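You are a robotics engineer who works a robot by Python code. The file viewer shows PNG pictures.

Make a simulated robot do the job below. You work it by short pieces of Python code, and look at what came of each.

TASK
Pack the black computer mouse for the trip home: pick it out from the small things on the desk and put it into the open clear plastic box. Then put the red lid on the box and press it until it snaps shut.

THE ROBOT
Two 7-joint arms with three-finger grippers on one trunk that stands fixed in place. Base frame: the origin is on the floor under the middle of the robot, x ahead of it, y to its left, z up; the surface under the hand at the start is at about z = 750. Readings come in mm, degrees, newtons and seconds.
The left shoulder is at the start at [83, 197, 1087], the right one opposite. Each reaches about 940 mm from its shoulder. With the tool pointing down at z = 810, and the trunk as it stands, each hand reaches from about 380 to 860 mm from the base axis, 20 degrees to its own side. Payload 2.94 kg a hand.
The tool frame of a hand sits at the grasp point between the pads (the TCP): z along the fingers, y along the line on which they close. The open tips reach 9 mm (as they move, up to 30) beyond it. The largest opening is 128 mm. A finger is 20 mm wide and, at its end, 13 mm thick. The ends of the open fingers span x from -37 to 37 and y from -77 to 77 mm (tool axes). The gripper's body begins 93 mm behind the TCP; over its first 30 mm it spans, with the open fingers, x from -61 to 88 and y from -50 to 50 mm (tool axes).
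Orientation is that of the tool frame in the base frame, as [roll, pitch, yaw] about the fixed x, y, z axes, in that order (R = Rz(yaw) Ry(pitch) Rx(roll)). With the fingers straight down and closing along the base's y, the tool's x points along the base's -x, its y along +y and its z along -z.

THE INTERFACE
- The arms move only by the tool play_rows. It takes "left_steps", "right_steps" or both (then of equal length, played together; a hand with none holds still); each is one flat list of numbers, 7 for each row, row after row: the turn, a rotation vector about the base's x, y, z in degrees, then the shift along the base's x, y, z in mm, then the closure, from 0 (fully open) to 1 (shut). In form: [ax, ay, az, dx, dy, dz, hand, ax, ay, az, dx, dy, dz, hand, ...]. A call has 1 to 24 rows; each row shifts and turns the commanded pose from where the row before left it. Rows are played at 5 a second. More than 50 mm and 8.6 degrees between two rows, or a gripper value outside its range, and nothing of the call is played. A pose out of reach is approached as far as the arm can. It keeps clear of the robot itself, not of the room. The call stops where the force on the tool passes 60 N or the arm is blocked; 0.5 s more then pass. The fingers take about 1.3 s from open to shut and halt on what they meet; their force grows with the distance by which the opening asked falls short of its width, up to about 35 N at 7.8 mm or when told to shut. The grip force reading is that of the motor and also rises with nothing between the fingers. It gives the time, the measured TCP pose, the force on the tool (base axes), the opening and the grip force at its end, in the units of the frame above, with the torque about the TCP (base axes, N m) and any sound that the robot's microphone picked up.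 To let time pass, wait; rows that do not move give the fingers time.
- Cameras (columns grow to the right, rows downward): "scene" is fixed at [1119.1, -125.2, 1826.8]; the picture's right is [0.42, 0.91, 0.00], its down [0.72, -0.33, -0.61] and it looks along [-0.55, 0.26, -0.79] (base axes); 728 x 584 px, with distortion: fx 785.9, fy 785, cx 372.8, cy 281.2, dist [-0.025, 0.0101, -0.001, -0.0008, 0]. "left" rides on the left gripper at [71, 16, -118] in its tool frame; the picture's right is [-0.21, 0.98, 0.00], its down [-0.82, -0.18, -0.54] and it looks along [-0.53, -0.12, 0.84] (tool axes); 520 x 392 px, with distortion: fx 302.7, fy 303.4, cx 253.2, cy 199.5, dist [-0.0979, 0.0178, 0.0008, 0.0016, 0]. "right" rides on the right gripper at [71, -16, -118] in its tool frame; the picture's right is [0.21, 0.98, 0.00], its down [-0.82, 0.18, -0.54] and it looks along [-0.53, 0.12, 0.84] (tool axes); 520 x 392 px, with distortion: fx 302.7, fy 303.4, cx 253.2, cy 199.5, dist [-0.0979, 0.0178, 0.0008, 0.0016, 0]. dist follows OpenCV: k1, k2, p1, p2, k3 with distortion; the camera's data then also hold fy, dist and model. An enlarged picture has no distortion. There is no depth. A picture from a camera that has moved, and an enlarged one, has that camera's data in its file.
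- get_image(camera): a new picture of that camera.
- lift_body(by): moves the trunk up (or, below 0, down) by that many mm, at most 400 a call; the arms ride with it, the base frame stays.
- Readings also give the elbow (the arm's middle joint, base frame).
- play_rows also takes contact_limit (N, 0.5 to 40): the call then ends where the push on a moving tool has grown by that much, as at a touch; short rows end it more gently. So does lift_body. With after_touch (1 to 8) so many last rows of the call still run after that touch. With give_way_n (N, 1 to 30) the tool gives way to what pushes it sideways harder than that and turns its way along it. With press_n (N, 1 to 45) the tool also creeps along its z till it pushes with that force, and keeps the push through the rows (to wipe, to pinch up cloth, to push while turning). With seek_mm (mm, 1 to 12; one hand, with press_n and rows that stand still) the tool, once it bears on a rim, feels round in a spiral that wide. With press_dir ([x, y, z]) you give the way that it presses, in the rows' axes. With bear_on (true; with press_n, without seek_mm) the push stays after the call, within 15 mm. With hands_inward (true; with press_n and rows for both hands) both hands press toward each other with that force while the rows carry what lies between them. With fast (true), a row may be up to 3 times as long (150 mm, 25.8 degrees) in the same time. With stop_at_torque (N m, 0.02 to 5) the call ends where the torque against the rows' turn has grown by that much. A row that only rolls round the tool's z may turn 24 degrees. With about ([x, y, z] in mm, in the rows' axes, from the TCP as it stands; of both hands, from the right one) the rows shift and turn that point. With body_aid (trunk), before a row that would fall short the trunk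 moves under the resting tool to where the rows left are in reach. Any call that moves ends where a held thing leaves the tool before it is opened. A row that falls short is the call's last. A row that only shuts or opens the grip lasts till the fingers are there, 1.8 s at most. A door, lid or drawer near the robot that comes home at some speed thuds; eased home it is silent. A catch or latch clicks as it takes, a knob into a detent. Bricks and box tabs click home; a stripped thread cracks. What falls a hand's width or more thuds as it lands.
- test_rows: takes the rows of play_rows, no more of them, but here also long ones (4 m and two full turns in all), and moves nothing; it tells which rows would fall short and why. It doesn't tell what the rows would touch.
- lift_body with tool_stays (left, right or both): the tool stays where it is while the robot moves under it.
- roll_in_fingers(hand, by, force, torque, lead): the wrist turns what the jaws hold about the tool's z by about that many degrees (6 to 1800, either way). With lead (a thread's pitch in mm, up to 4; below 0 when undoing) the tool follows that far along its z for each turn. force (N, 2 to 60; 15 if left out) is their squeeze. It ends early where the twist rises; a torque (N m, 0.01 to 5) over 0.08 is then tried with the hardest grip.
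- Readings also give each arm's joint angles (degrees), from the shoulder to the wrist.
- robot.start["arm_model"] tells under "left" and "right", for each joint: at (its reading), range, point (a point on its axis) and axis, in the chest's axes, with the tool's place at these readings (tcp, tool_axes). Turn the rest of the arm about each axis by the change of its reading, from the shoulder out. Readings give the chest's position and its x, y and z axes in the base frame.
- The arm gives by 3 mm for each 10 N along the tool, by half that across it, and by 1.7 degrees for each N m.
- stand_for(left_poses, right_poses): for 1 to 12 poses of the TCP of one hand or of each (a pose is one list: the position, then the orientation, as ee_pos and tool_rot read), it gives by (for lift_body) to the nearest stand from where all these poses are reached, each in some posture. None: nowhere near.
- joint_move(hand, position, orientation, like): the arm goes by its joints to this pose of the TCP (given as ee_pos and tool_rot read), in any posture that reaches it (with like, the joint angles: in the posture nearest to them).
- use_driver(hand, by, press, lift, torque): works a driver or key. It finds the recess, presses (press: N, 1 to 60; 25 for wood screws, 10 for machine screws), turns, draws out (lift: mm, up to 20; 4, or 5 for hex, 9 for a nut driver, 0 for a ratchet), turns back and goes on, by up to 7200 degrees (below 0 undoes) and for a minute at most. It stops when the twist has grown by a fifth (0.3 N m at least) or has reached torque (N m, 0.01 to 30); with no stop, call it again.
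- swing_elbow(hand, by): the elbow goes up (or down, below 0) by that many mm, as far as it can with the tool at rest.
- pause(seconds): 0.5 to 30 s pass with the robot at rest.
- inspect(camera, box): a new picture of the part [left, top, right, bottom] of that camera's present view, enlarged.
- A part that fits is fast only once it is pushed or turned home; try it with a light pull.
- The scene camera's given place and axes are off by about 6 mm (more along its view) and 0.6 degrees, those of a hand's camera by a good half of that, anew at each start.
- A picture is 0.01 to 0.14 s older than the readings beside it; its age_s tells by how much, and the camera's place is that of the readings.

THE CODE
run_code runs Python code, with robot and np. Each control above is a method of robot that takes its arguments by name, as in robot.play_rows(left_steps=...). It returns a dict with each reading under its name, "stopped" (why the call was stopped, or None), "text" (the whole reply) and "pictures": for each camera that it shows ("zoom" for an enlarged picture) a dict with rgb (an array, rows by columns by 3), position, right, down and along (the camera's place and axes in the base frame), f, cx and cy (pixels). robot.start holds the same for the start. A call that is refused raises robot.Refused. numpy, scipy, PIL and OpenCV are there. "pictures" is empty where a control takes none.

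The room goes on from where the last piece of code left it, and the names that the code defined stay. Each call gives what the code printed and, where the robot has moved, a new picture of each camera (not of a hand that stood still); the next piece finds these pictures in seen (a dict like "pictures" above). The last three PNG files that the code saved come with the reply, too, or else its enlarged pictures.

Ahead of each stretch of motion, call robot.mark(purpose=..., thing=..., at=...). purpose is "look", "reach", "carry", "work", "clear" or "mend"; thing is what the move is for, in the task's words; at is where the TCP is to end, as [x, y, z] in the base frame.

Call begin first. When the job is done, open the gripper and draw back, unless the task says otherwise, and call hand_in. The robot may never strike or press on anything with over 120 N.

Request:
begin()

```text
The code runs in /workdir/runs/start0.
time: 0.0
left_ee_pos: [399.9, 397.2, 1098.6]
left_tool_rot: [180.0, 0.0, 180.0]
left_ft_force: [1.2, 0.1, -0.6]
left_moment: [0.02, -0.03, -0.03]
left_gripper_width: 128.0
left_finger_force: 0.2
left_joint angles: [-34.9, 102.0, 103.3, 110.8, 115.4, -115.2, 35.3]
left_elbow: [138.9, 546.6, 1183.6]
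right_ee_pos: [621.2, -47.6, 1069.7]
right_tool_rot: [-180.0, 0.1, 179.9]
right_ft_force: [0.3, -0.2, -0.1]
right_moment: [-0.02, -0.02, -0.01]
right_gripper_width: 128.0
right_finger_force: 0.1
right_joint angles: [127.1, 52.1, -54.1, 84.9, -83.0, 115.2, -115.5]
right_elbow: [463.8, -304.7, 1161.5]
trunk travel left (down, up): [-290.0, 257.0]
chest position: [75.2, 0.4, 1087.8]
chest axes: [[0.8187, 0.0, -0.5743], [0.0, 1.0, 0.0], [0.5743, 0.0, 0.8187]]
at 0 s; pictures: scene, right, left
```

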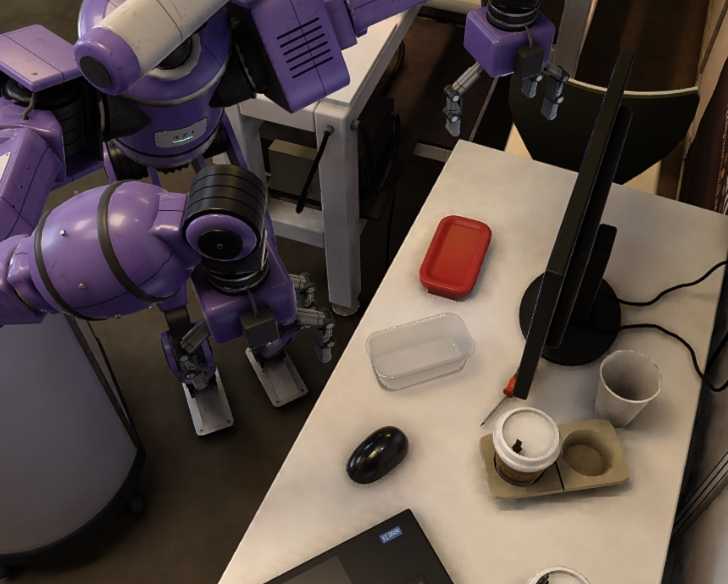

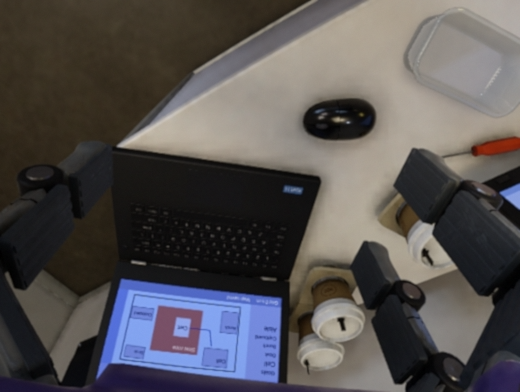

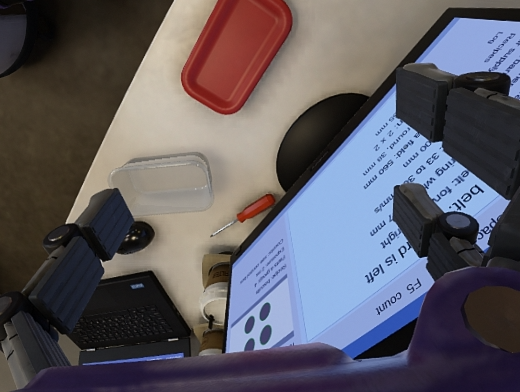

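```python
import numpy as np, cv2
from PIL import Image
print(robot.start.keys())
for k,v in robot.start['pictures'].items():
    print(k,{a:(b if a!='rgb' else b.shape) for a,b in v.items()})
print(robot.start['arm_model'])
z1=robot.inspect(camera='scene',box=[400,200,520,320])
z2=robot.inspect(camera='scene',box=[355,290,485,410])
z3=robot.inspect(camera='scene',box=[330,410,430,500])
print(z1['text'])
print({a:(b if a!='rgb' else b.shape) for a,b in z1['pictures']['zoom'].items()})
```

```text
dict_keys(['stopped', 'text', 'time', 'left_ee_pos', 'left_tool_rot', 'left_ft_force', 'left_moment', 'left_gripper_width', 'left_finger_force', 'left_joint angles', 'left_elbow', 'right_ee_pos', 'right_tool_rot', 'right_ft_force', 'right_moment', 'right_gripper_width', 'right_finger_force', 'right_joint angles', 'right_elbow', 'trunk travel left (down, up)', 'chest position', 'chest axes', 'pictures', 'arm_model'])
scene {'position': array([1119.1, -125.2, 1826.8]), 'right': array([0.4199, 0.9076, 0.    ]), 'down': array([ 0.7182, -0.3323, -0.6114]), 'along': array([-0.5549,  0.2568, -0.7913]), 'f': 785.9, 'cx': 372.8, 'cy': 281.2, 'fy': 785.0, 'dist': array([-0.025 ,  0.0101, -0.001 , -0.0008,  0.    ]), 'model': 'radial', 'age_s': 0.114, 'rgb': (584, 728, 3)}
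right {'position': array([ 550.4,  -64.2, 1187.9]), 'right': array([-0.2137,  0.9769, -0.0017]), 'down': array([0.8214, 0.1805, 0.541 ]), 'along': array([ 0.5288,  0.1142, -0.841 ]), 'f': 302.7, 'cx': 253.2, 'cy': 199.5, 'fy': 303.4, 'dist': array([-0.0979,  0.0178,  0.0008,  0.0016,  0.    ]), 'model': 'radial', 'age_s': 0.112, 'rgb': (392, 520, 3)}
left {'position': array([ 329.6,  411.8, 1217.6]), 'right': array([2.133e-01, 9.770e-01, 7.000e-04]), 'down': array([ 0.8216, -0.1798,  0.541 ]), 'along': array([ 0.5287, -0.1148, -0.8411]), 'f': 302.7, 'cx': 253.2, 'cy': 199.5, 'fy': 303.4, 'dist': array([-0.0979,  0.0178,  0.0008,  0.0016,  0.    ]), 'model': 'radial', 'age_s': 0.103, 'rgb': (392, 520, 3)}
{'left': {'at': [-34.9, 102.0, 103.29, 110.81, 115.45, -115.17, 35.29], 'range': [[-66.0, 170.0], [-23.0, 147.0], [-147.0, 147.0], [2.0, 144.0], [-164.0, 164.0], [-115.0, 115.0], [-172.0, 172.0]], 'point': [[20.0, 125.6, 0.0], [7.7, 197.4, 3.7], [2.0, 303.7, 28.1], [0.3, 545.8, 113.5], [41.6, 515.9, 213.2], [124.0, 396.4, 389.7], [155.6, 396.4, 344.6]], 'axis': [[0.0, -0.9553, -0.2955], [0.8202, 0.1691, -0.5466], [0.0518, -0.9733, -0.2234], [0.9292, 0.1289, -0.3465], [-0.3606, 0.5231, -0.7723], [-0.4729, -0.8162, -0.332], [-0.5743, -0.0002, 0.8186]], 'slides': [False, False, False, False, False, False, False], 'tcp': [260.7, 396.4, 194.8], 'tool_axes': [[-0.8186, 0.0001, -0.5743], [-0.0001, 1.0, 0.0002], [0.5743, 0.0002, -0.8186]]}, 'right': {'at': [127.05, 52.08, -54.11, 84.93, -82.95, 115.16, -115.5], 'range': [[-66.0, 170.0], [-23.0, 147.0], [-147.0, 147.0], [2.0, 144.0], [-164.0, 164.0], [-115.0, 115.0], [-172.0, 172.0]], 'point': [[20.0, -125.6, 0.0], [37.2, -188.4, 33.0], [108.7, -232.1, 103.0], [276.0, -307.3, 282.6], [304.4, -234.3, 362.6], [321.4, -47.7, 493.3],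 [353.0, -47.7, 448.3]], 'axis': [[0.0, -0.9553, 0.2955], [0.6025, -0.2358, -0.7624], [0.6547, -0.4004, 0.6412], [-0.7557, -0.328, 0.5668], [0.0744, 0.8169, 0.5719], [-0.7385, 0.4306, -0.5189], [0.5749, 0.0, -0.8182]], 'slides': [False, False, False, False, False, False, False], 'tcp': [458.2, -47.7, 298.6], 'tool_axes': [[-0.8182, 0.0, -0.5749], [0.0, 1.0, 0.0], [0.5749, 0.0, -0.8182]]}}
4.83 times; it has an f, cx and cy of its own
{'position': array([1119.1, -125.2, 1826.8]), 'right': array([0.4199, 0.9076, 0.    ]), 'down': array([ 0.7182, -0.3323, -0.6114]), 'along': array([-0.5549,  0.2568, -0.7913]), 'f': 3794.9, 'cx': -57.8, 'cy': 392.9, 'age_s': 0.114, 'rgb': (581, 728, 3)}
at 0 s; pictures: 002_zoom.png, 003_zoom.png, 004_zoom.png
```

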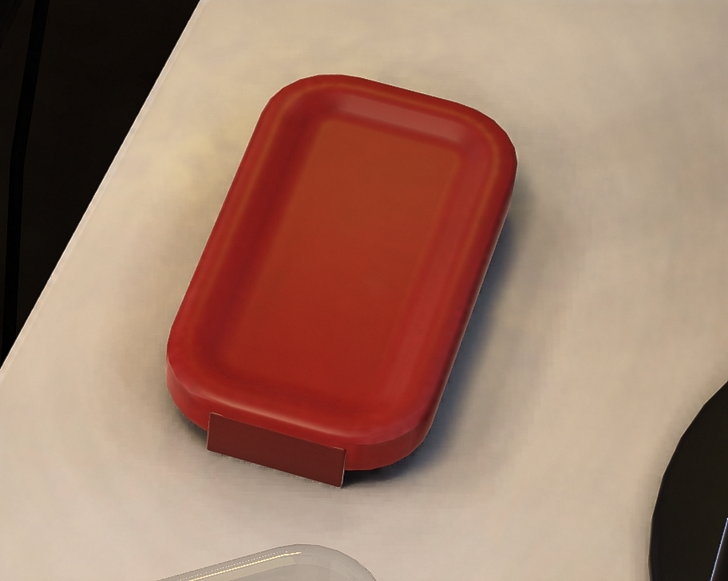

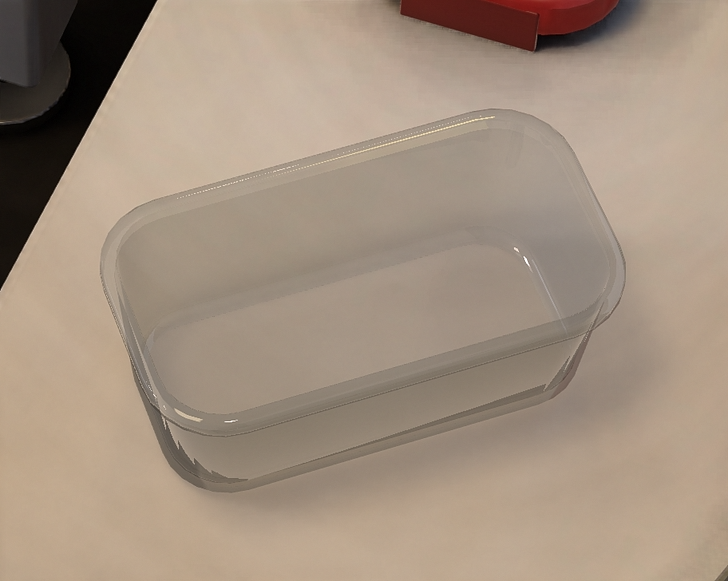

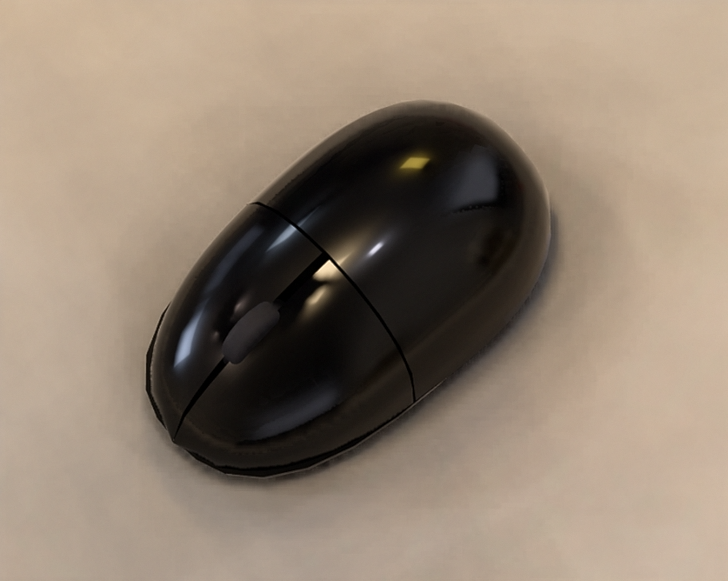

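```python
z4=robot.inspect(camera='left',box=[160,0,320,125])
z5=robot.inspect(camera='left',box=[95,135,230,235])
z6=robot.inspect(camera='right',box=[385,0,520,125])
for z in (z4,z5,z6): print({a:(b if a!='rgb' else b.shape) for a,b in z['pictures']['zoom'].items()})
```

```text
{'position': array([ 329.6,  411.8, 1217.6]), 'right': array([2.133e-01, 9.770e-01, 7.000e-04]), 'down': array([ 0.8216, -0.1798,  0.541 ]), 'along': array([ 0.5287, -0.1148, -0.8411]), 'f': 873.5, 'cx': 301.8, 'cy': 607.5, 'age_s': 0.103, 'rgb': (392, 520, 3)}
{'position': array([ 329.6,  411.8, 1217.6]), 'right': array([2.133e-01, 9.770e-01, 7.000e-04]), 'down': array([ 0.8216, -0.1798,  0.541 ]), 'along': array([ 0.5287, -0.1148, -0.8411]), 'f': 1118.8, 'cx': 605.6, 'cy': 251.7, 'age_s': 0.103, 'rgb': (392, 520, 3)}
{'position': array([ 550.4,  -64.2, 1187.9]), 'right': array([-0.2137,  0.9769, -0.0017]), 'down': array([0.8214, 0.1805, 0.541 ]), 'along': array([ 0.5288,  0.1142, -0.841 ]), 'f': 808.6, 'cx': -279.6, 'cy': 595.1, 'age_s': 0.112, 'rgb': (392, 520, 3)}
at 0 s; pictures: 005_zoom.png, 006_zoom.png, 007_zoom.png
```

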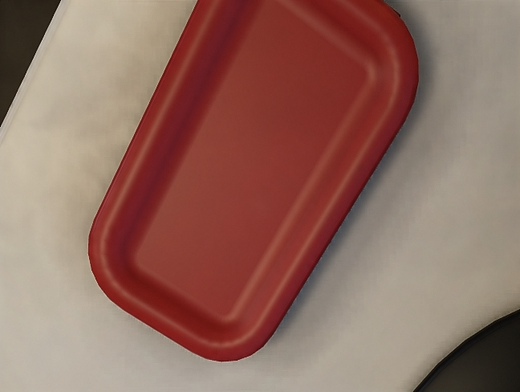

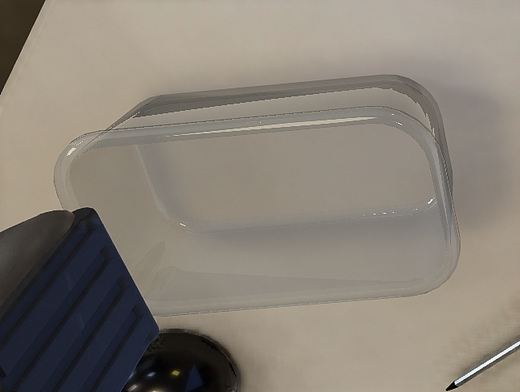

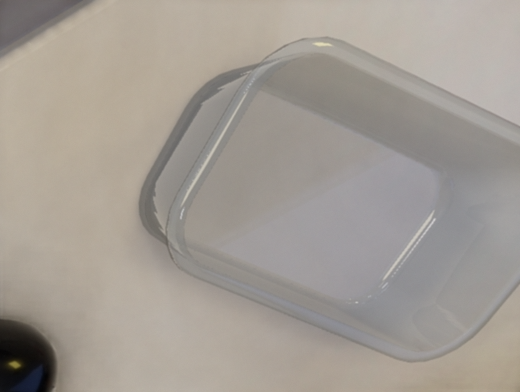

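```python
from scipy.optimize import least_squares
from scipy.spatial.transform import Rotation as Rot
def Z(z): return z['pictures']['zoom']
def ray(c,u,v):
    if 'dist' in c:
        K=np.array([[c['f'],0,c['cx']],[0,c.get('fy',c['f']),c['cy']],[0,0,1]])
        p=cv2.undistortPoints(np.array([[[u,v]]],float),K,np.array(c['dist']))[0,0]
    else: p=[(u-c['cx'])/c['f'],(v-c['cy'])/c['f']]
    d=c['right']*p[0]+c['down']*p[1]+c['along']
    return d/np.linalg.norm(d)
def onz(c,u,v,z):
    d=ray(c,u,v); return c['position']+d*(z-c['position'][2])/d[2]
def proj(c,P):
    P=np.atleast_2d(P).astype(float)-c['position']
    X=np.stack([P@c['right'],P@c['down'],P@c['along']],1)
    K=np.array([[c['f'],0,c['cx']],[0,c.get('fy',c['f']),c['cy']],[0,0,1]])
    return cv2.projectPoints(X,np.zeros(3),np.zeros(3),K,np.array(c.get('dist',np.zeros(5)),float))[0][:,0]
def tri(obs):
    A=np.zeros((3,3));b=np.zeros(3)
    for c,u,v in obs:
        d=ray(c,u,v);M=np.eye(3)-np.outer(d,d);A+=M;b+=M@c['position']
    P=np.linalg.solve(A,b)
    return P,[np.linalg.norm(np.cross(P-c['position'],ray(c,u,v))) for c,u,v in obs]
np.set_printoptions(precision=1,suppress=True)
S=robot.start['pictures']
print('driver tip',tri([(S['scene'],481,426),(S['left'],211,236),(S['right'],441,157)]))
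print('driver tip',tri([(S['scene'],481,426),(Z(z5),447,388)]))
print('mouse',tri([(S['scene'],378,454),(S['right'],340,119)]))
print('lid inner corners')
print(tri([(Z(z1),222,374),(Z(z4),134,276)]))
print(tri([(Z(z1),378,410),(Z(z4),228,320)]))
print(tri([(Z(z1),462,153),(Z(z4),375,72)]))
def sdf(p,cx,cy,th,a,b,r):
    c,s=np.cos(np.radians(th)),np.sin(np.radians(th))
    q=p[:,:2]-[cx,cy]
    l=np.abs(np.stack([q[:,0]*c+q[:,1]*s,-q[:,0]*s+q[:,1]*c],1))-[a-r,b-r]
    return np.linalg.norm(np.maximum(l,0),axis=1)+np.minimum(l.max(1),0)-r
rim=[(Z(z2),[(101,262),(107,235),(125,213),(160,197),(250,172),(350,143),(460,113),(495,108),(530,115),(560,134),(580,165),(605,218),(624,262),(622,295),(600,324),(560,341),(450,373),(330,409),(235,435),(200,435),(165,416),(140,375),(118,325)]),
(Z(z5),[(54,178),(60,152),(78,135),(110,129),(200,120),(300,111),(375,106),(405,111),(430,130),(443,160),(452,205),(460,250),(453,278),(425,294),(350,300),(250,308),(170,314)]),
(Z(z6),[(305,38),(335,38),(400,68),(470,102),(515,123),(270,55),(240,88),(200,155),(170,215),(168,245),(185,270),(250,297),(330,331),(400,360),(435,359),(470,337),(500,305)])]
def res(x,obs): return np.concatenate([sdf(np.array([onz(c,u,v,x[6]) for u,v in pts]),*x[:6]) for c,pts in obs])
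r=least_squares(res,[500,200,60,80,45,20,805],args=(rim,)); print('box',r.x,r.fun)
for o in rim:
    rr=least_squares(lambda x:res([*x,r.x[6]],[o]),r.x[:6]);print(rr.x,rr.fun.std())
```

```text
driver tip (array([681. , 256.3, 763. ]), [np.float64(9.444309525338198), np.float64(4.671262567136258), np.float64(10.484202641538893)])
driver tip (array([686.9, 251.1, 757.3]), [np.float64(3.2438308464171706), np.float64(3.2438308464172314)])
mouse (array([660.1,  94.3, 745.7]), [np.float64(1.8207143219572182), np.float64(1.8207143219571031)])
lid inner corners
(array([406.9, 311.9, 764.4]), [np.float64(1.8848171976271142), np.float64(1.8848171976272825)])
(array([440.2, 353.8, 760.1]), [np.float64(4.809222550197006), np.float64(4.809222550196978)])
(array([347.5, 443.9, 758.2]), [np.float64(2.086015555748602), np.float64(2.086015555748726)])
box [542.3 219.2  83.1  81.4  46.6  25.8 802.6] [-3.5 -4.4 -4.4 -3.9 -3.6 -2.8 -2.7 -2.4 -1.2  0.5  1.6  1.5  1.6  1.9
  1.9  1.8  2.1  2.8  2.6  1.9 -0.5 -2.7 -1.8  7.3  5.6  3.8  1.   1.5
  1.6  0.9 -0.4 -2.5 -4.2 -4.1 -4.1 -1.7 -0.1 -0.1 -0.1  0.2  1.4  2.
  2.5  2.7  3.   0.8  0.3  0.4 -1.2 -2.1 -3.2 -3.5 -3.1 -2.1  2.1  4.
  5.2]
[545.3 220.7  83.9  81.   46.2  26.6] 0.2610289879959838
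[541.1 214.1  83.1  82.6  47.2  24.6] 0.3231551877468747
[539.8 222.1  83.2  84.1  46.4  26.8] 0.32340980390506313
at 0 s; pictures: none, as the robot has not moved
```

```python
print('monitor near bottom',tri([(S['scene'],515,396),(S['left'],232,258)]))
P,_=tri([(S['scene'],515,396),(S['left'],232,258)])
for z in (1000,1050,1100,1150,1200): print(z,proj(S['scene'],[P[0],P[1],z]), onz(S['scene'],546,272,z),onz(S['scene'],620,52,z))
print(onz(S['left'],447,8,P[2]))
z7=robot.inspect(camera='right',box=[295,85,385,155])
z8=robot.inspect(camera='scene',box=[150,260,350,420])
z9=robot.inspect(camera='scene',box=[425,0,595,145])
```

```text
monitor near bottom (array([692.2, 297. , 822.6]), [np.float64(2.8290345274895023), np.float64(2.8290345274895428)])
1000 [[532.9 327.1]] [ 622.9  360.9 1000. ] [ 264.6  740.6 1000. ]
1050 [[539.5 304.1]] [ 652.9  331.5 1050. ] [ 316.3  688.2 1050. ]
1100 [[546.6 279. ]] [ 682.9  302.1 1100. ] [ 368.   635.9 1100. ]
1150 [[554.4 251.7]] [ 712.9  272.7 1150. ] [ 419.6  583.5 1150. ]
1200 [[562.9 221.9]] [ 742.9  243.3 1200. ] [ 471.3  531.1 1200. ]
[367.  634.7 822.6]
at 0 s; pictures: 008_zoom.png, 009_zoom.png, 010_zoom.png
```

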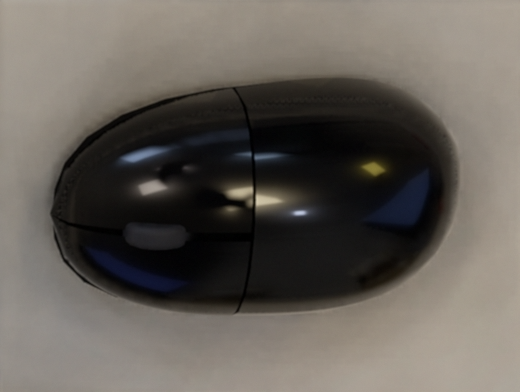

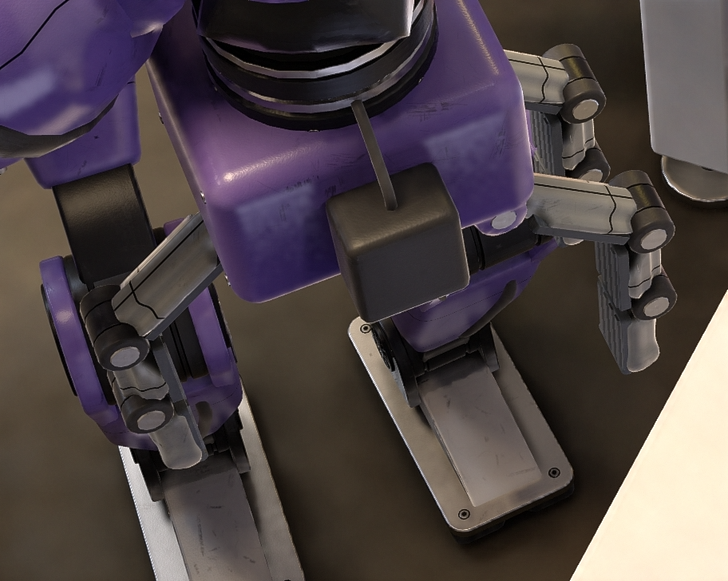

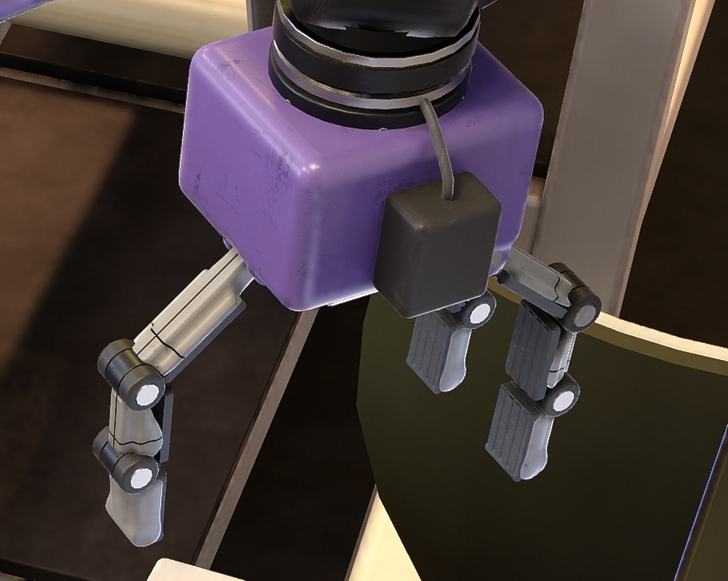

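```python
c3,c7=Z(z3),Z(z7)
print('nose',tri([(c3,175,441),(c7,51,214)]))
print('wheel',tri([(c3,251,328),(c7,156,238)]))
print('T',tri([(c3,329,257),(c7,253,237)]))
for z in (750,755,760,765):
    print(z,[onz(c7,u,v,z)[:2] for u,v in [(51,214),(461,182),(235,88),(238,313),(330,78),(330,308)]])
    print(z,[onz(c3,u,v,z)[:2] for u,v in [(175,441),(510,140),(250,204),(415,402)]])
# box floor inner
c2,c5,c6=Z(z2),Z(z5),Z(z6)
floor=[(c2,[(146,345),(165,322),(250,295),(350,266),(460,236),(495,232),(517,250),(545,300),(565,335),(160,385),(180,412)]),
(c6,[(437,212),(415,243),(386,281),(360,301),(445,185),(435,160),(350,122),(300,281),(220,250)])]
for o in floor:
    print(np.array([onz(o[0],u,v,753)[:2] for u,v in o[1]]).T)
outer=[(c2,[(165,455),(185,480),(215,491),(250,488),(400,444),(550,399),(572,380)]),(c5,[(157,96),(250,87),(385,75),(410,80),(435,100),(447,140)]),(c6,[(235,68),(210,78),(190,105),(145,185),(139,210),(150,233)])]
def loc(P,x):
    c,s=np.cos(np.radians(x[2])),np.sin(np.radians(x[2]));q=np.atleast_2d(P)[:,:2]-x[:2]
    return np.stack([q[:,0]*c+q[:,1]*s,-q[:,0]*s+q[:,1]*c],1)
bx={id(c2):np.array([545.3,220.7,83.9]),id(c5):np.array([541.1,214.1,83.1]),id(c6):np.array([539.8,222.1,83.2])}
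for o in floor+outer:
    print(loc(np.array([onz(o[0],u,v,752) for u,v in o[1]]),bx[id(o[0])]).T)
```

```text
nose (array([677.8,  41.3, 744.9]), [np.float64(2.305462617038555), np.float64(2.305462617038621)])
wheel (array([670.7,  64.2, 770.1]), [np.float64(1.8585267463149528), np.float64(1.8585267463150257)])
T (array([663.9,  87.3, 773.9]), [np.float64(1.2309781199278924), np.float64(1.2309781199278909)])
750 [array([676.5,  37.7]), array([643.9, 144.6]), array([633.4,  75.2]), array([692.7,  98.7]), array([625.5,  98.7]), array([685.6, 123.8])]
750 [array([679.5,  42.8]), array([644. , 144.6]), array([633.3,  82.3]), array([693.8,  96.1])]
755 [array([675. ,  36.6]), array([642.8, 142.2]), array([632.4,  73.6]), array([691.1,  96.9]), array([624.7,  96.9]), array([684.1, 121.7])]
755 [array([681.5,  42. ]), array([646.2, 143.3]), array([635.6,  81.3]), array([695.8,  95.1])]
760 [array([673.6,  35.4]), array([641.8, 139.8]), array([631.5,  72. ]), array([689.4,  95. ]), array([623.8,  95. ]), array([682.6, 119.5])]
760 [array([683.5,  41.2]), array([648.4, 142.1]), array([637.8,  80.4]), array([697.7,  94. ])]
765 [array([672.1,  34.2]), array([640.7, 137.4]), array([630.5,  70.4]), array([687.8,  93.1]), array([623. ,  93.2]), array([681. , 117.4])]
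765 [array([685.6,  40.5]), array([650.7, 140.8]), array([640.1,  79.4]), array([699.7,  93. ])]
[[514.9 509.5 511.8 515.5 520.4 523.9 533.5 555.  569.8 530.9 542.9]
 [158.3 167.8 198.1 233.7 272.9 284.4 287.7 286.7 286.2 156.  157.5]]
[[530.7 545.4 564.4 575.9 519.5 511.3 506.  573.8 569.1]
 [289.8 288.7 286.3 279.5 285.5 273.6 224.5 243.4 195.5]]
[[-65.1 -56.2 -25.8  10.   49.6  61.4  65.7  67.   68.1 -65.7 -62.8]
 [ 24.1  30.6  31.5  31.6  30.9  28.6  19.5  -2.  -16.9   8.1  -3.8]]
[[ 67.   67.6  67.4  62.1  61.3  48.5  -1.   25.9 -22.3]
 [ 17.2   2.5 -16.7 -29.   27.8  34.6  34.  -31.2 -32.2]]
[[-72.8 -69.7 -61.8 -50.7   1.1  53.8  63.5]
 [-17.5 -28.3 -35.3 -37.9 -38.2 -38.1 -33.7]]
[[-51.9  -8.7  53.2  63.9  73.4  75.4]
 [ 38.5  38.9  38.9  35.4  24.6   4. ]]
[[-65.2 -73.4 -75.5 -75.3 -71.6 -60.2]
 [ 34.   27.1  15.3 -19.7 -30.  -37.1]]
at 0 s; pictures: none, as the robot has not moved
```

```python
za=robot.inspect(camera='scene',box=[340,450,385,490])
zb=robot.inspect(camera='right',box=[298,100,345,140])
def enh(im,g=0.5):
    return (255*(im/255.)**g).astype(np.uint8)
Image.fromarray(enh(Z(za)['rgb'])).save('a.png')
Image.fromarray(enh(Z(zb)['rgb'])).resize((1040,784),Image.BICUBIC).save('b.png')
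im=c2['rgb'].astype(float); im=np.clip((im-70)*2.2,0,255).astype(np.uint8)
Image.fromarray(im).resize((1456,1162),Image.BICUBIC).save('c.png')
```

```text
at 0 s; pictures: a.png, b.png, c.png
```

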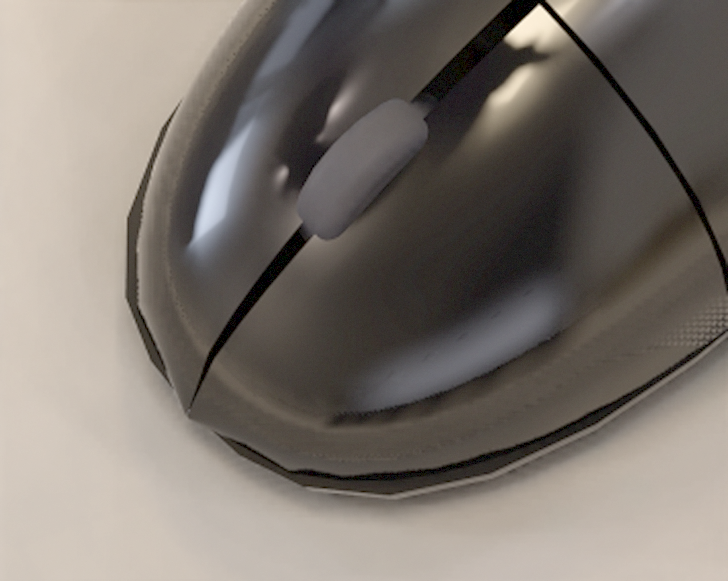

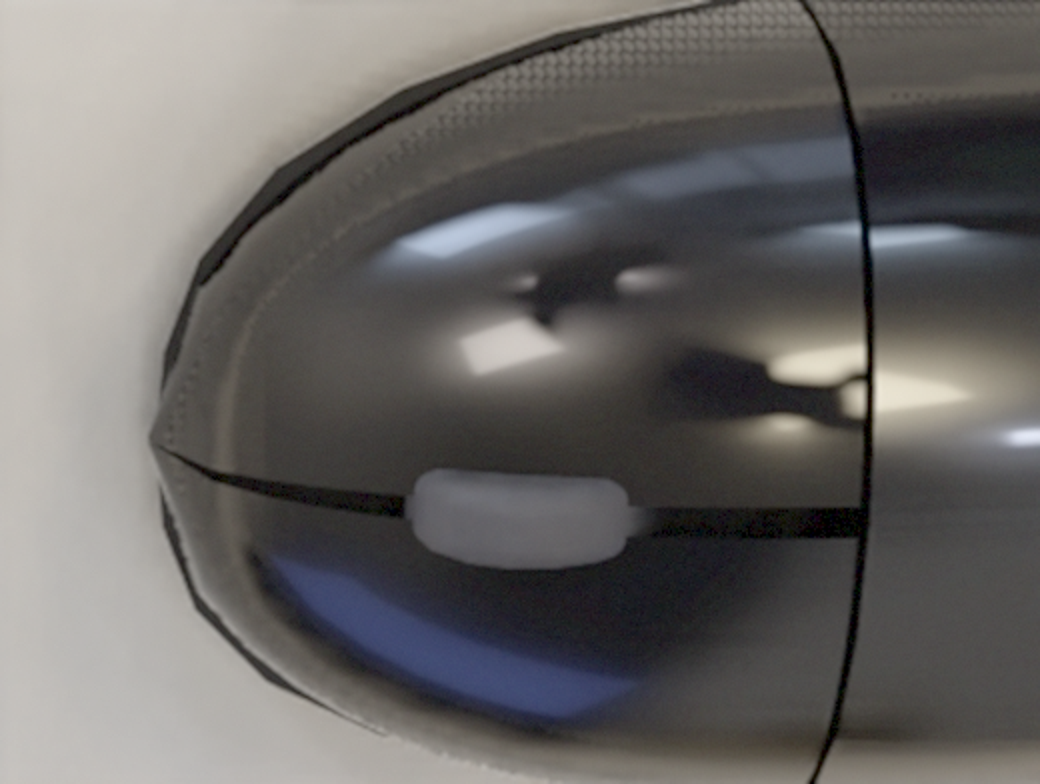

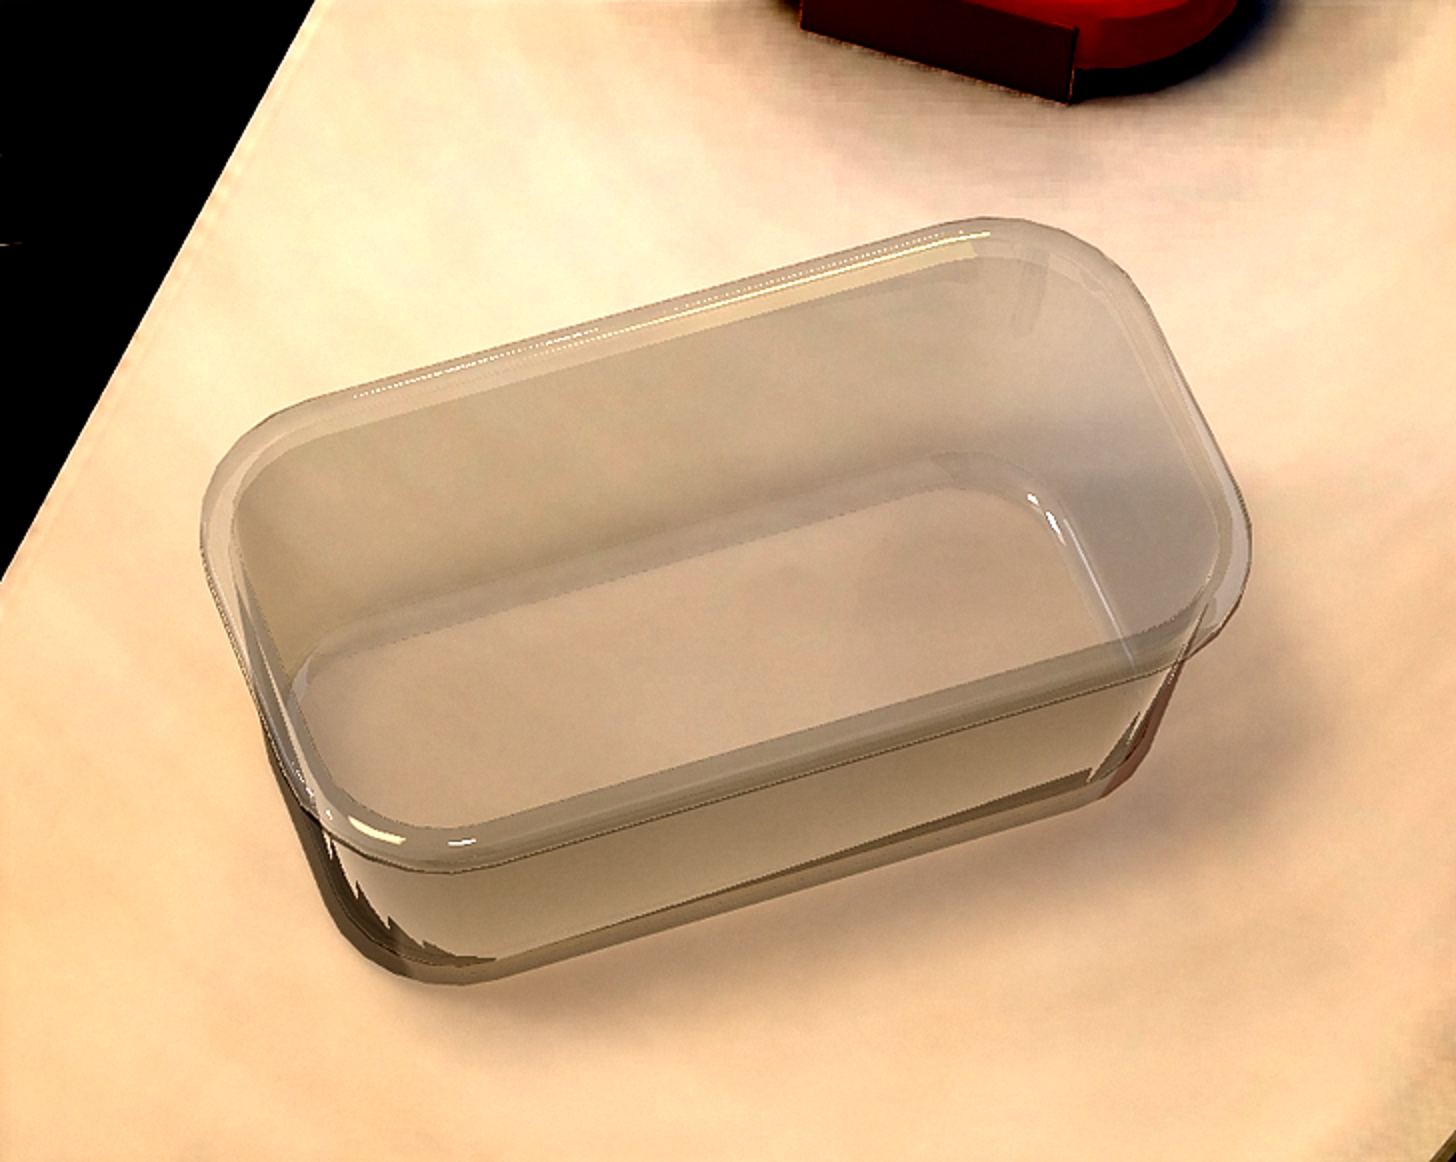

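```python
inner=[(232,520),(260,468),(310,440),(600,358),(950,260),(1000,256),(1090,295),(1215,530),(1210,580),(1150,628),(800,727),(470,825),(420,825),(340,780)]
for z in (797,802):
  print(loc(np.array([onz(c2,u/2,v/2,z) for u,v in inner]),bx[id(c2)]).T)
ca,cb=Z(za),Z(zb)
def onplane(c,u,v,P,n):
    d=ray(c,u,v); return c['position']+d*((P-c['position'])@n)/(d@n)
N,_=tri([(ca,189,414),(cb,152/2,441/2)]);print(N,_)
ax=np.array([np.cos(np.radians(107.5)),np.sin(np.radians(107.5)),0]);n=np.array([ax[1],-ax[0],0])
for c,pts in ((ca,[(189,414),(200,386),(213,354),(235,318),(265,280),(303,233),(430,100),(535,3)]),(cb,[(76,220.5),(90,229),(110,239),(150,247),(200,253),(330,261),(432,262)])):
    N0=onz(c,*pts[0],N[2])
    Q=np.array([onplane(c,u,v,N0,n) for u,v in pts])-N0
    print(Q@ax,Q[:,2])
# finger joints in scene zoom of left hand
c9=Z(z9)
TL=np.array(robot.start['left_ee_pos'])
for nm,pts,xo in (('thumb',[(146,393),(139,478),(150,545),(134,543),(163,535),(250,265)],12),('finger',[(580,314),(564,399),(535,478),(520,480),(546,465)],39),('far',[(481,311),(441,394)],-15)):
    print(nm,[onplane(c9,u,v,TL+[xo,0,0],np.array([1,0,0]))-TL for u,v in pts])
zc=robot.inspect(camera='left',box=[380,50,520,160])
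zd=robot.inspect(camera='scene',box=[510,65,575,125])
ze=robot.inspect(camera='scene',box=[430,80,490,140])
```

```text
[[-73.  -65.5 -56.1  -5.8  55.9  64.1  75.2  76.6  72.1  59.4  -0.2 -55.8
  -63.2 -72.4]
 [ 31.2  39.3  41.9  41.9  41.7  39.8  27.7 -21.5 -30.1 -35.4 -34.6 -34.8
  -32.2 -20.5]]
[[-74.  -66.6 -57.2  -7.1  54.3  62.4  73.5  74.8  70.4  57.8  -1.6 -56.9
  -64.3 -73.4]
 [ 28.1  36.2  38.7  38.7  38.5  36.6  24.6 -24.3 -32.9 -38.1 -37.4 -37.5
  -35.  -23.3]]
[677.8  41.2 744.9] [np.float64(2.147345633937617), np.float64(2.147345633937613)]
[-0.   1.6  3.5  6.5 10.6 15.8 32.9 47.2] [ 0.   4.4  9.2 13.2 16.1 19.6 25.5 27.5]
[-0.   1.6  3.9  9.3 16.1 34.  48.1] [ 0.   4.5  9.9 15.  19.6 27.8 31.9]
thumb [array([ 12. , -73.8,  52.3]), array([ 12. , -73. ,  15.4]), array([ 12. , -65.5, -17.7]), array([ 12. , -72.3, -14.3]), array([ 12. , -60.6, -15. ]), array([ 12. , -39.1,  92.9])]
finger [array([39. , 79.6, 53.7]), array([39. , 81.5, 16.5]), array([ 39. ,  76.8, -17.6]), array([ 39. ,  70.2, -16.1]), array([ 39. ,  80.4, -12.9])]
far [array([-15. ,  81.4,  16.4]), array([-15. ,  70.9, -17.6])]
at 0 s; pictures: 013_zoom.png, 014_zoom.png, 015_zoom.png
```

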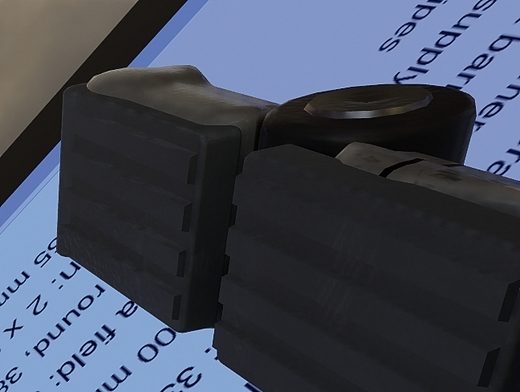

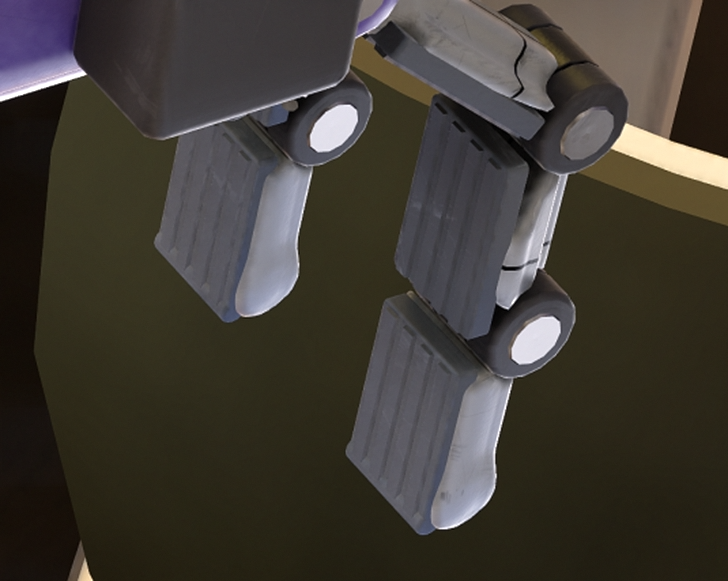

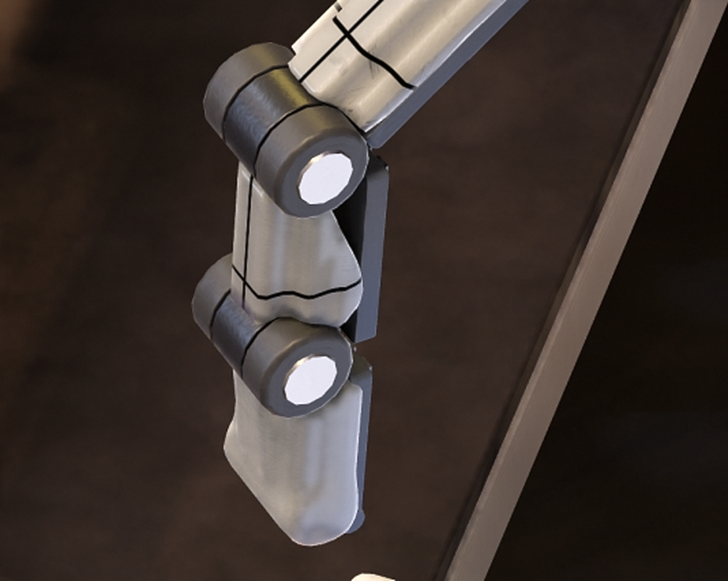

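```python
print('cup',[onz(S['scene'],526,436,z) for z in (860,880)], tri([(S['scene'],517,446),(S['right'],428,257),(S['left'],211,320)]))
seam3=np.array([(250,204),(262,204),(285,218),(310,240),(329,257),(355,287),(380,320),(400,352),(412,380),(415,402)])
T3=onz(c3,329,257,774.5)
for a in (105,107.5,110):
    ax=np.array([np.cos(np.radians(a)),np.sin(np.radians(a)),0]);n=np.array([ax[1],-ax[0],0])
    Q=np.array([onplane(c3,u,v,T3,ax) for u,v in seam3])-T3
    print(a,Q@n,Q[:,2])
def Rof(rpy): return Rot.from_euler('xyz',rpy,degrees=True)
def Rdown(yaw): # yaw: turn about base z from the start orientation
    return Rot.from_euler('z',yaw,degrees=True)*Rof([180,0,180])
def row(p0,R0,p1,R1,g): return [*np.degrees((R1*R0.inv()).as_rotvec()),*(np.array(p1,float)-p0),g]
st=robot.start
pR,RR=np.array(st['right_ee_pos']),Rof(st['right_tool_rot'])
pL,RL=np.array(st['left_ee_pos']),Rof(st['left_tool_rot'])
def chain(p,R,L):
    out=[]
    for q,y,g in L:
        out+=row(p,R,q,Rdown(y),g);p=np.array(q,float);R=Rdown(y)
    return [float(x) for x in out]
print(robot.test_rows(right_steps=chain(pR,RR,[([659,100,860],-72.5,.3),([659,100,785],-72.5,.3),([659,100,870],-72.5,.3),([542,226,870],-97,.3),([542,226,830],-97,.3)]))['text'])
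print(robot.test_rows(left_steps=chain(pL,RL,[([380,370,860],-55,0),([380,370,770],-55,0),([380,370,860],-55,0),([542,219,860],-97,0),([542,219,810],-97,0)]))['text'])
fz={}
fz['r1']=Z(robot.inspect(camera='right',box=[385,135,475,230]))
fz['r2']=Z(robot.inspect(camera='right',box=[340,230,420,320]))
fz['r0']=Z(robot.inspect(camera='right',box=[40,130,130,225]))
```

```text
cup [array([768.6, 265.4, 860. ]), array([775.8, 257.3, 880. ])] (array([782.1, 237.3, 881.7]), [np.float64(1.9373786796799444), np.float64(2.454690232546157), np.float64(3.774024247061888)])
105 [-28.5 -24.  -15.7  -6.7   0.    9.1  17.9  25.   29.3  30.6] [-17.9 -10.9  -5.   -2.    0.   -0.7  -3.4  -8.4 -16.  -25.7]
107.5 [-27.  -22.8 -14.9  -6.4   0.    8.7  17.1  23.8  28.   29.2] [-14.   -7.7  -2.8  -1.1   0.   -1.9  -5.8 -11.8 -20.  -29.9]
110 [-25.7 -21.7 -14.2  -6.1   0.    8.3  16.4  22.8  26.8  28. ] [-10.5  -4.7  -0.9  -0.3  -0.   -3.   -8.  -14.9 -23.7 -33.8]
every row is in reach
every row is in reach
at 0 s; pictures: scene, 018_zoom.png, 019_zoom.png, 020_zoom.png
```

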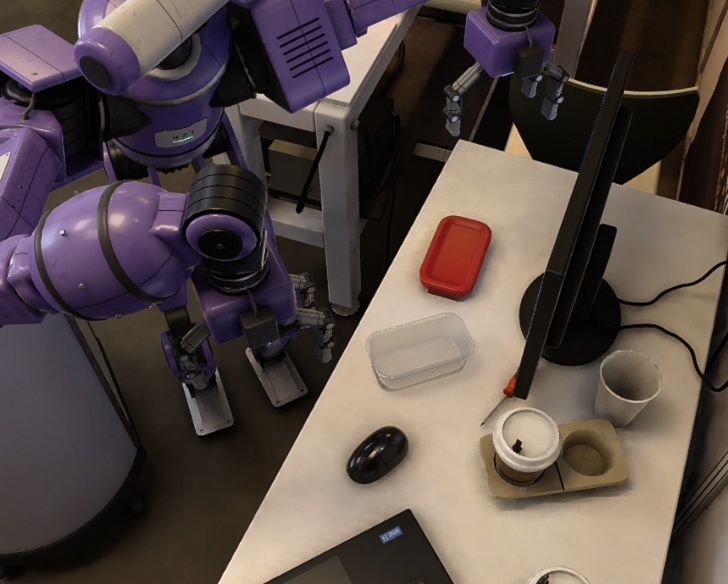

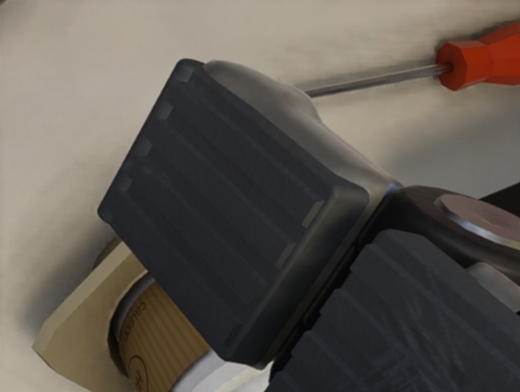

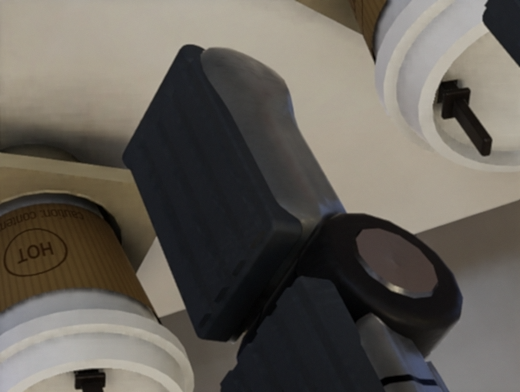

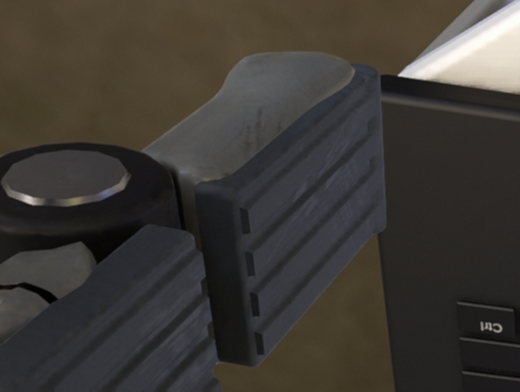

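```python
for k,P in (('r1',[(37,64,9),(17,64,9)]),('r2',[(-17,64,9),(-37,64,9)]),('r0',[(10,-64,9),(-10,-64,9)])):
    print(k,proj(fz[k],pR+RR.apply(P)))
cmd={'right':[pR.copy(),RR,0.0],'left':[pL.copy(),RL,0.0]}
def ease(n):
    t=np.arange(1,n+1)/n
    return 0.35*t+0.65*(1-np.cos(np.pi*t))/2
def plan(hand,p1,R1,g1,n=None,ctrl=(),step=40):
    p0,R0,g0=cmd[hand];p1=np.array(p1,float)
    rv=(R1*R0.inv()).as_rotvec()
    C=[p0,*[np.array(c,float) for c in ctrl],p1]
    def bez(s):
        Q=C
        while len(Q)>1: Q=[a*(1-s)+b*s for a,b in zip(Q,Q[1:])]
        return Q[0]
    m=n or 1
    while True:
        rows=[];p,R=p0,R0
        for s in ease(m):
            q=bez(s);Rq=Rot.from_rotvec(rv*s)*R0
            rows.append(row(p,R,q,Rq,float(np.clip(g0+(g1-g0)*s,0,1))));p,R=q,Rq
        A=np.array(rows)
        if np.linalg.norm(A[:,:3],axis=1).max()<8.4 and np.linalg.norm(A[:,3:6],axis=1).max()<step: return A
        m+=1
def brief(r,hand):
    print('t',r['time'],'stopped',r['stopped'],{k[len(hand)+1:]:v for k,v in r.items() if k.startswith(hand)})
def go(hand,p1,R1,g1,n=None,ctrl=(),step=40,**kw):
    A=plan(hand,p1,R1,g1,n,ctrl,step)
    r=robot.play_rows(**{hand+'_steps':[float(x) for x in A.ravel()]},**kw)
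    if r['stopped']: cmd[hand]=[np.array(r[hand+'_ee_pos']),Rof(r[hand+'_tool_rot']),g1]
    else: cmd[hand]=[np.array(p1,float),R1,g1]
    print(r['text']); return r
robot.mark(purpose='reach',thing='black computer mouse',at=[659,98,785])
r=go('right',[659,98,845],Rdown(-72.5),0.33,ctrl=[[655,85,980]],step=45)
rm1=r
```

```text
r1 [[173.1  33.4]
 [ 91.7 185. ]]
r2 [[182.4  11.3]
 [123.  121.7]]
r0 [[424.8  44.1]
 [427.7 196.6]]
time: 2.9
left_ee_pos: [399.9, 397.3, 1098.6]
left_tool_rot: [180.0, 0.0, 180.0]
left_ft_force: [0.7, 0.4, -0.3]
left_moment: [0.0, -0.02, 0.01]
left_gripper_width: 128.0
left_finger_force: 0.0
left_joint angles: [-36.3, 102.0, 104.7, 110.8, 115.5, -115.1, 35.2]
left_elbow: [138.9, 546.6, 1183.6]
right_ee_pos: [660.5, 96.3, 843.9]
right_tool_rot: [-180.0, 0.1, 107.4]
right_ft_force: [0.5, -0.2, -0.3]
right_moment: [-0.01, -0.05, -0.03]
right_gripper_width: 85.4
right_finger_force: 0.1
right_joint angles: [120.7, 32.2, -73.9, 70.9, -92.0, 90.5, -42.4]
right_elbow: [490.1, -195.4, 1079.6]
right joints allow a turn about the tool's z of: [210.0, -130.0]
trunk travel left (down, up): [-290.0, 257.0]
chest position: [75.3, -0.2, 1087.7]
chest axes: [[0.8182, -0.0001, -0.5749], [0.0, 1.0, -0.0001], [0.5749, 0.0001, 0.8182]]
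at 3 s; pictures: scene, right
```

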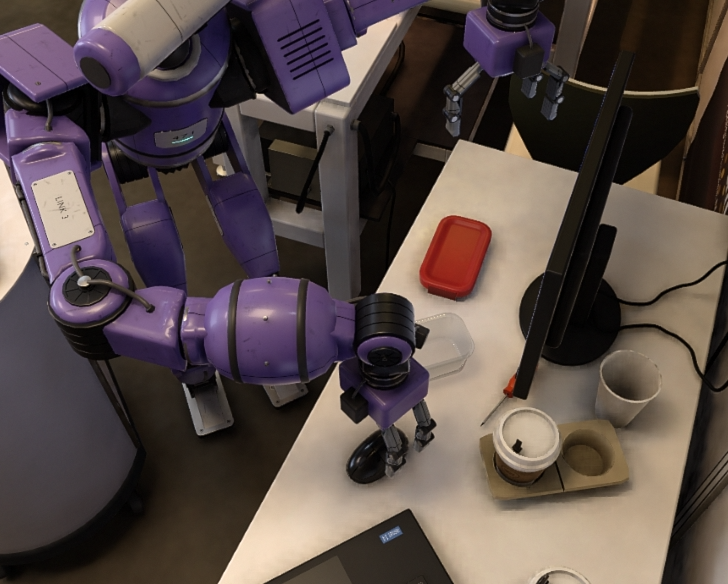

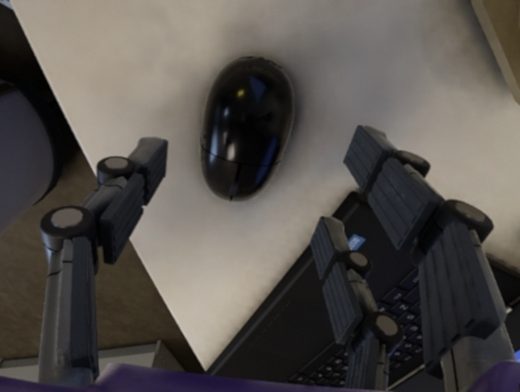

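```python
P1=dict(seen)
m1=Z(robot.inspect(camera='right',box=[170,45,330,210]))
f1={}
f1['r1']=Z(robot.inspect(camera='right',box=[335,115,410,195]))
f1['r2']=Z(robot.inspect(camera='right',box=[300,205,370,285]))
f1['r0']=Z(robot.inspect(camera='right',box=[110,128,185,208]))
s1=Z(robot.inspect(camera='scene',box=[360,400,450,490]))
Image.fromarray(enh(m1['rgb'],.6)).resize((1040,784),Image.BICUBIC).save('a.png')
Image.fromarray(enh(np.hstack([f1[k]['rgb'] for k in ('r1','r2','r0')]),.6)).save('b.png')
Image.fromarray(enh(s1['rgb'],.7)).save('c.png')
```

```text
at 3 s; pictures: a.png, b.png, c.png
```

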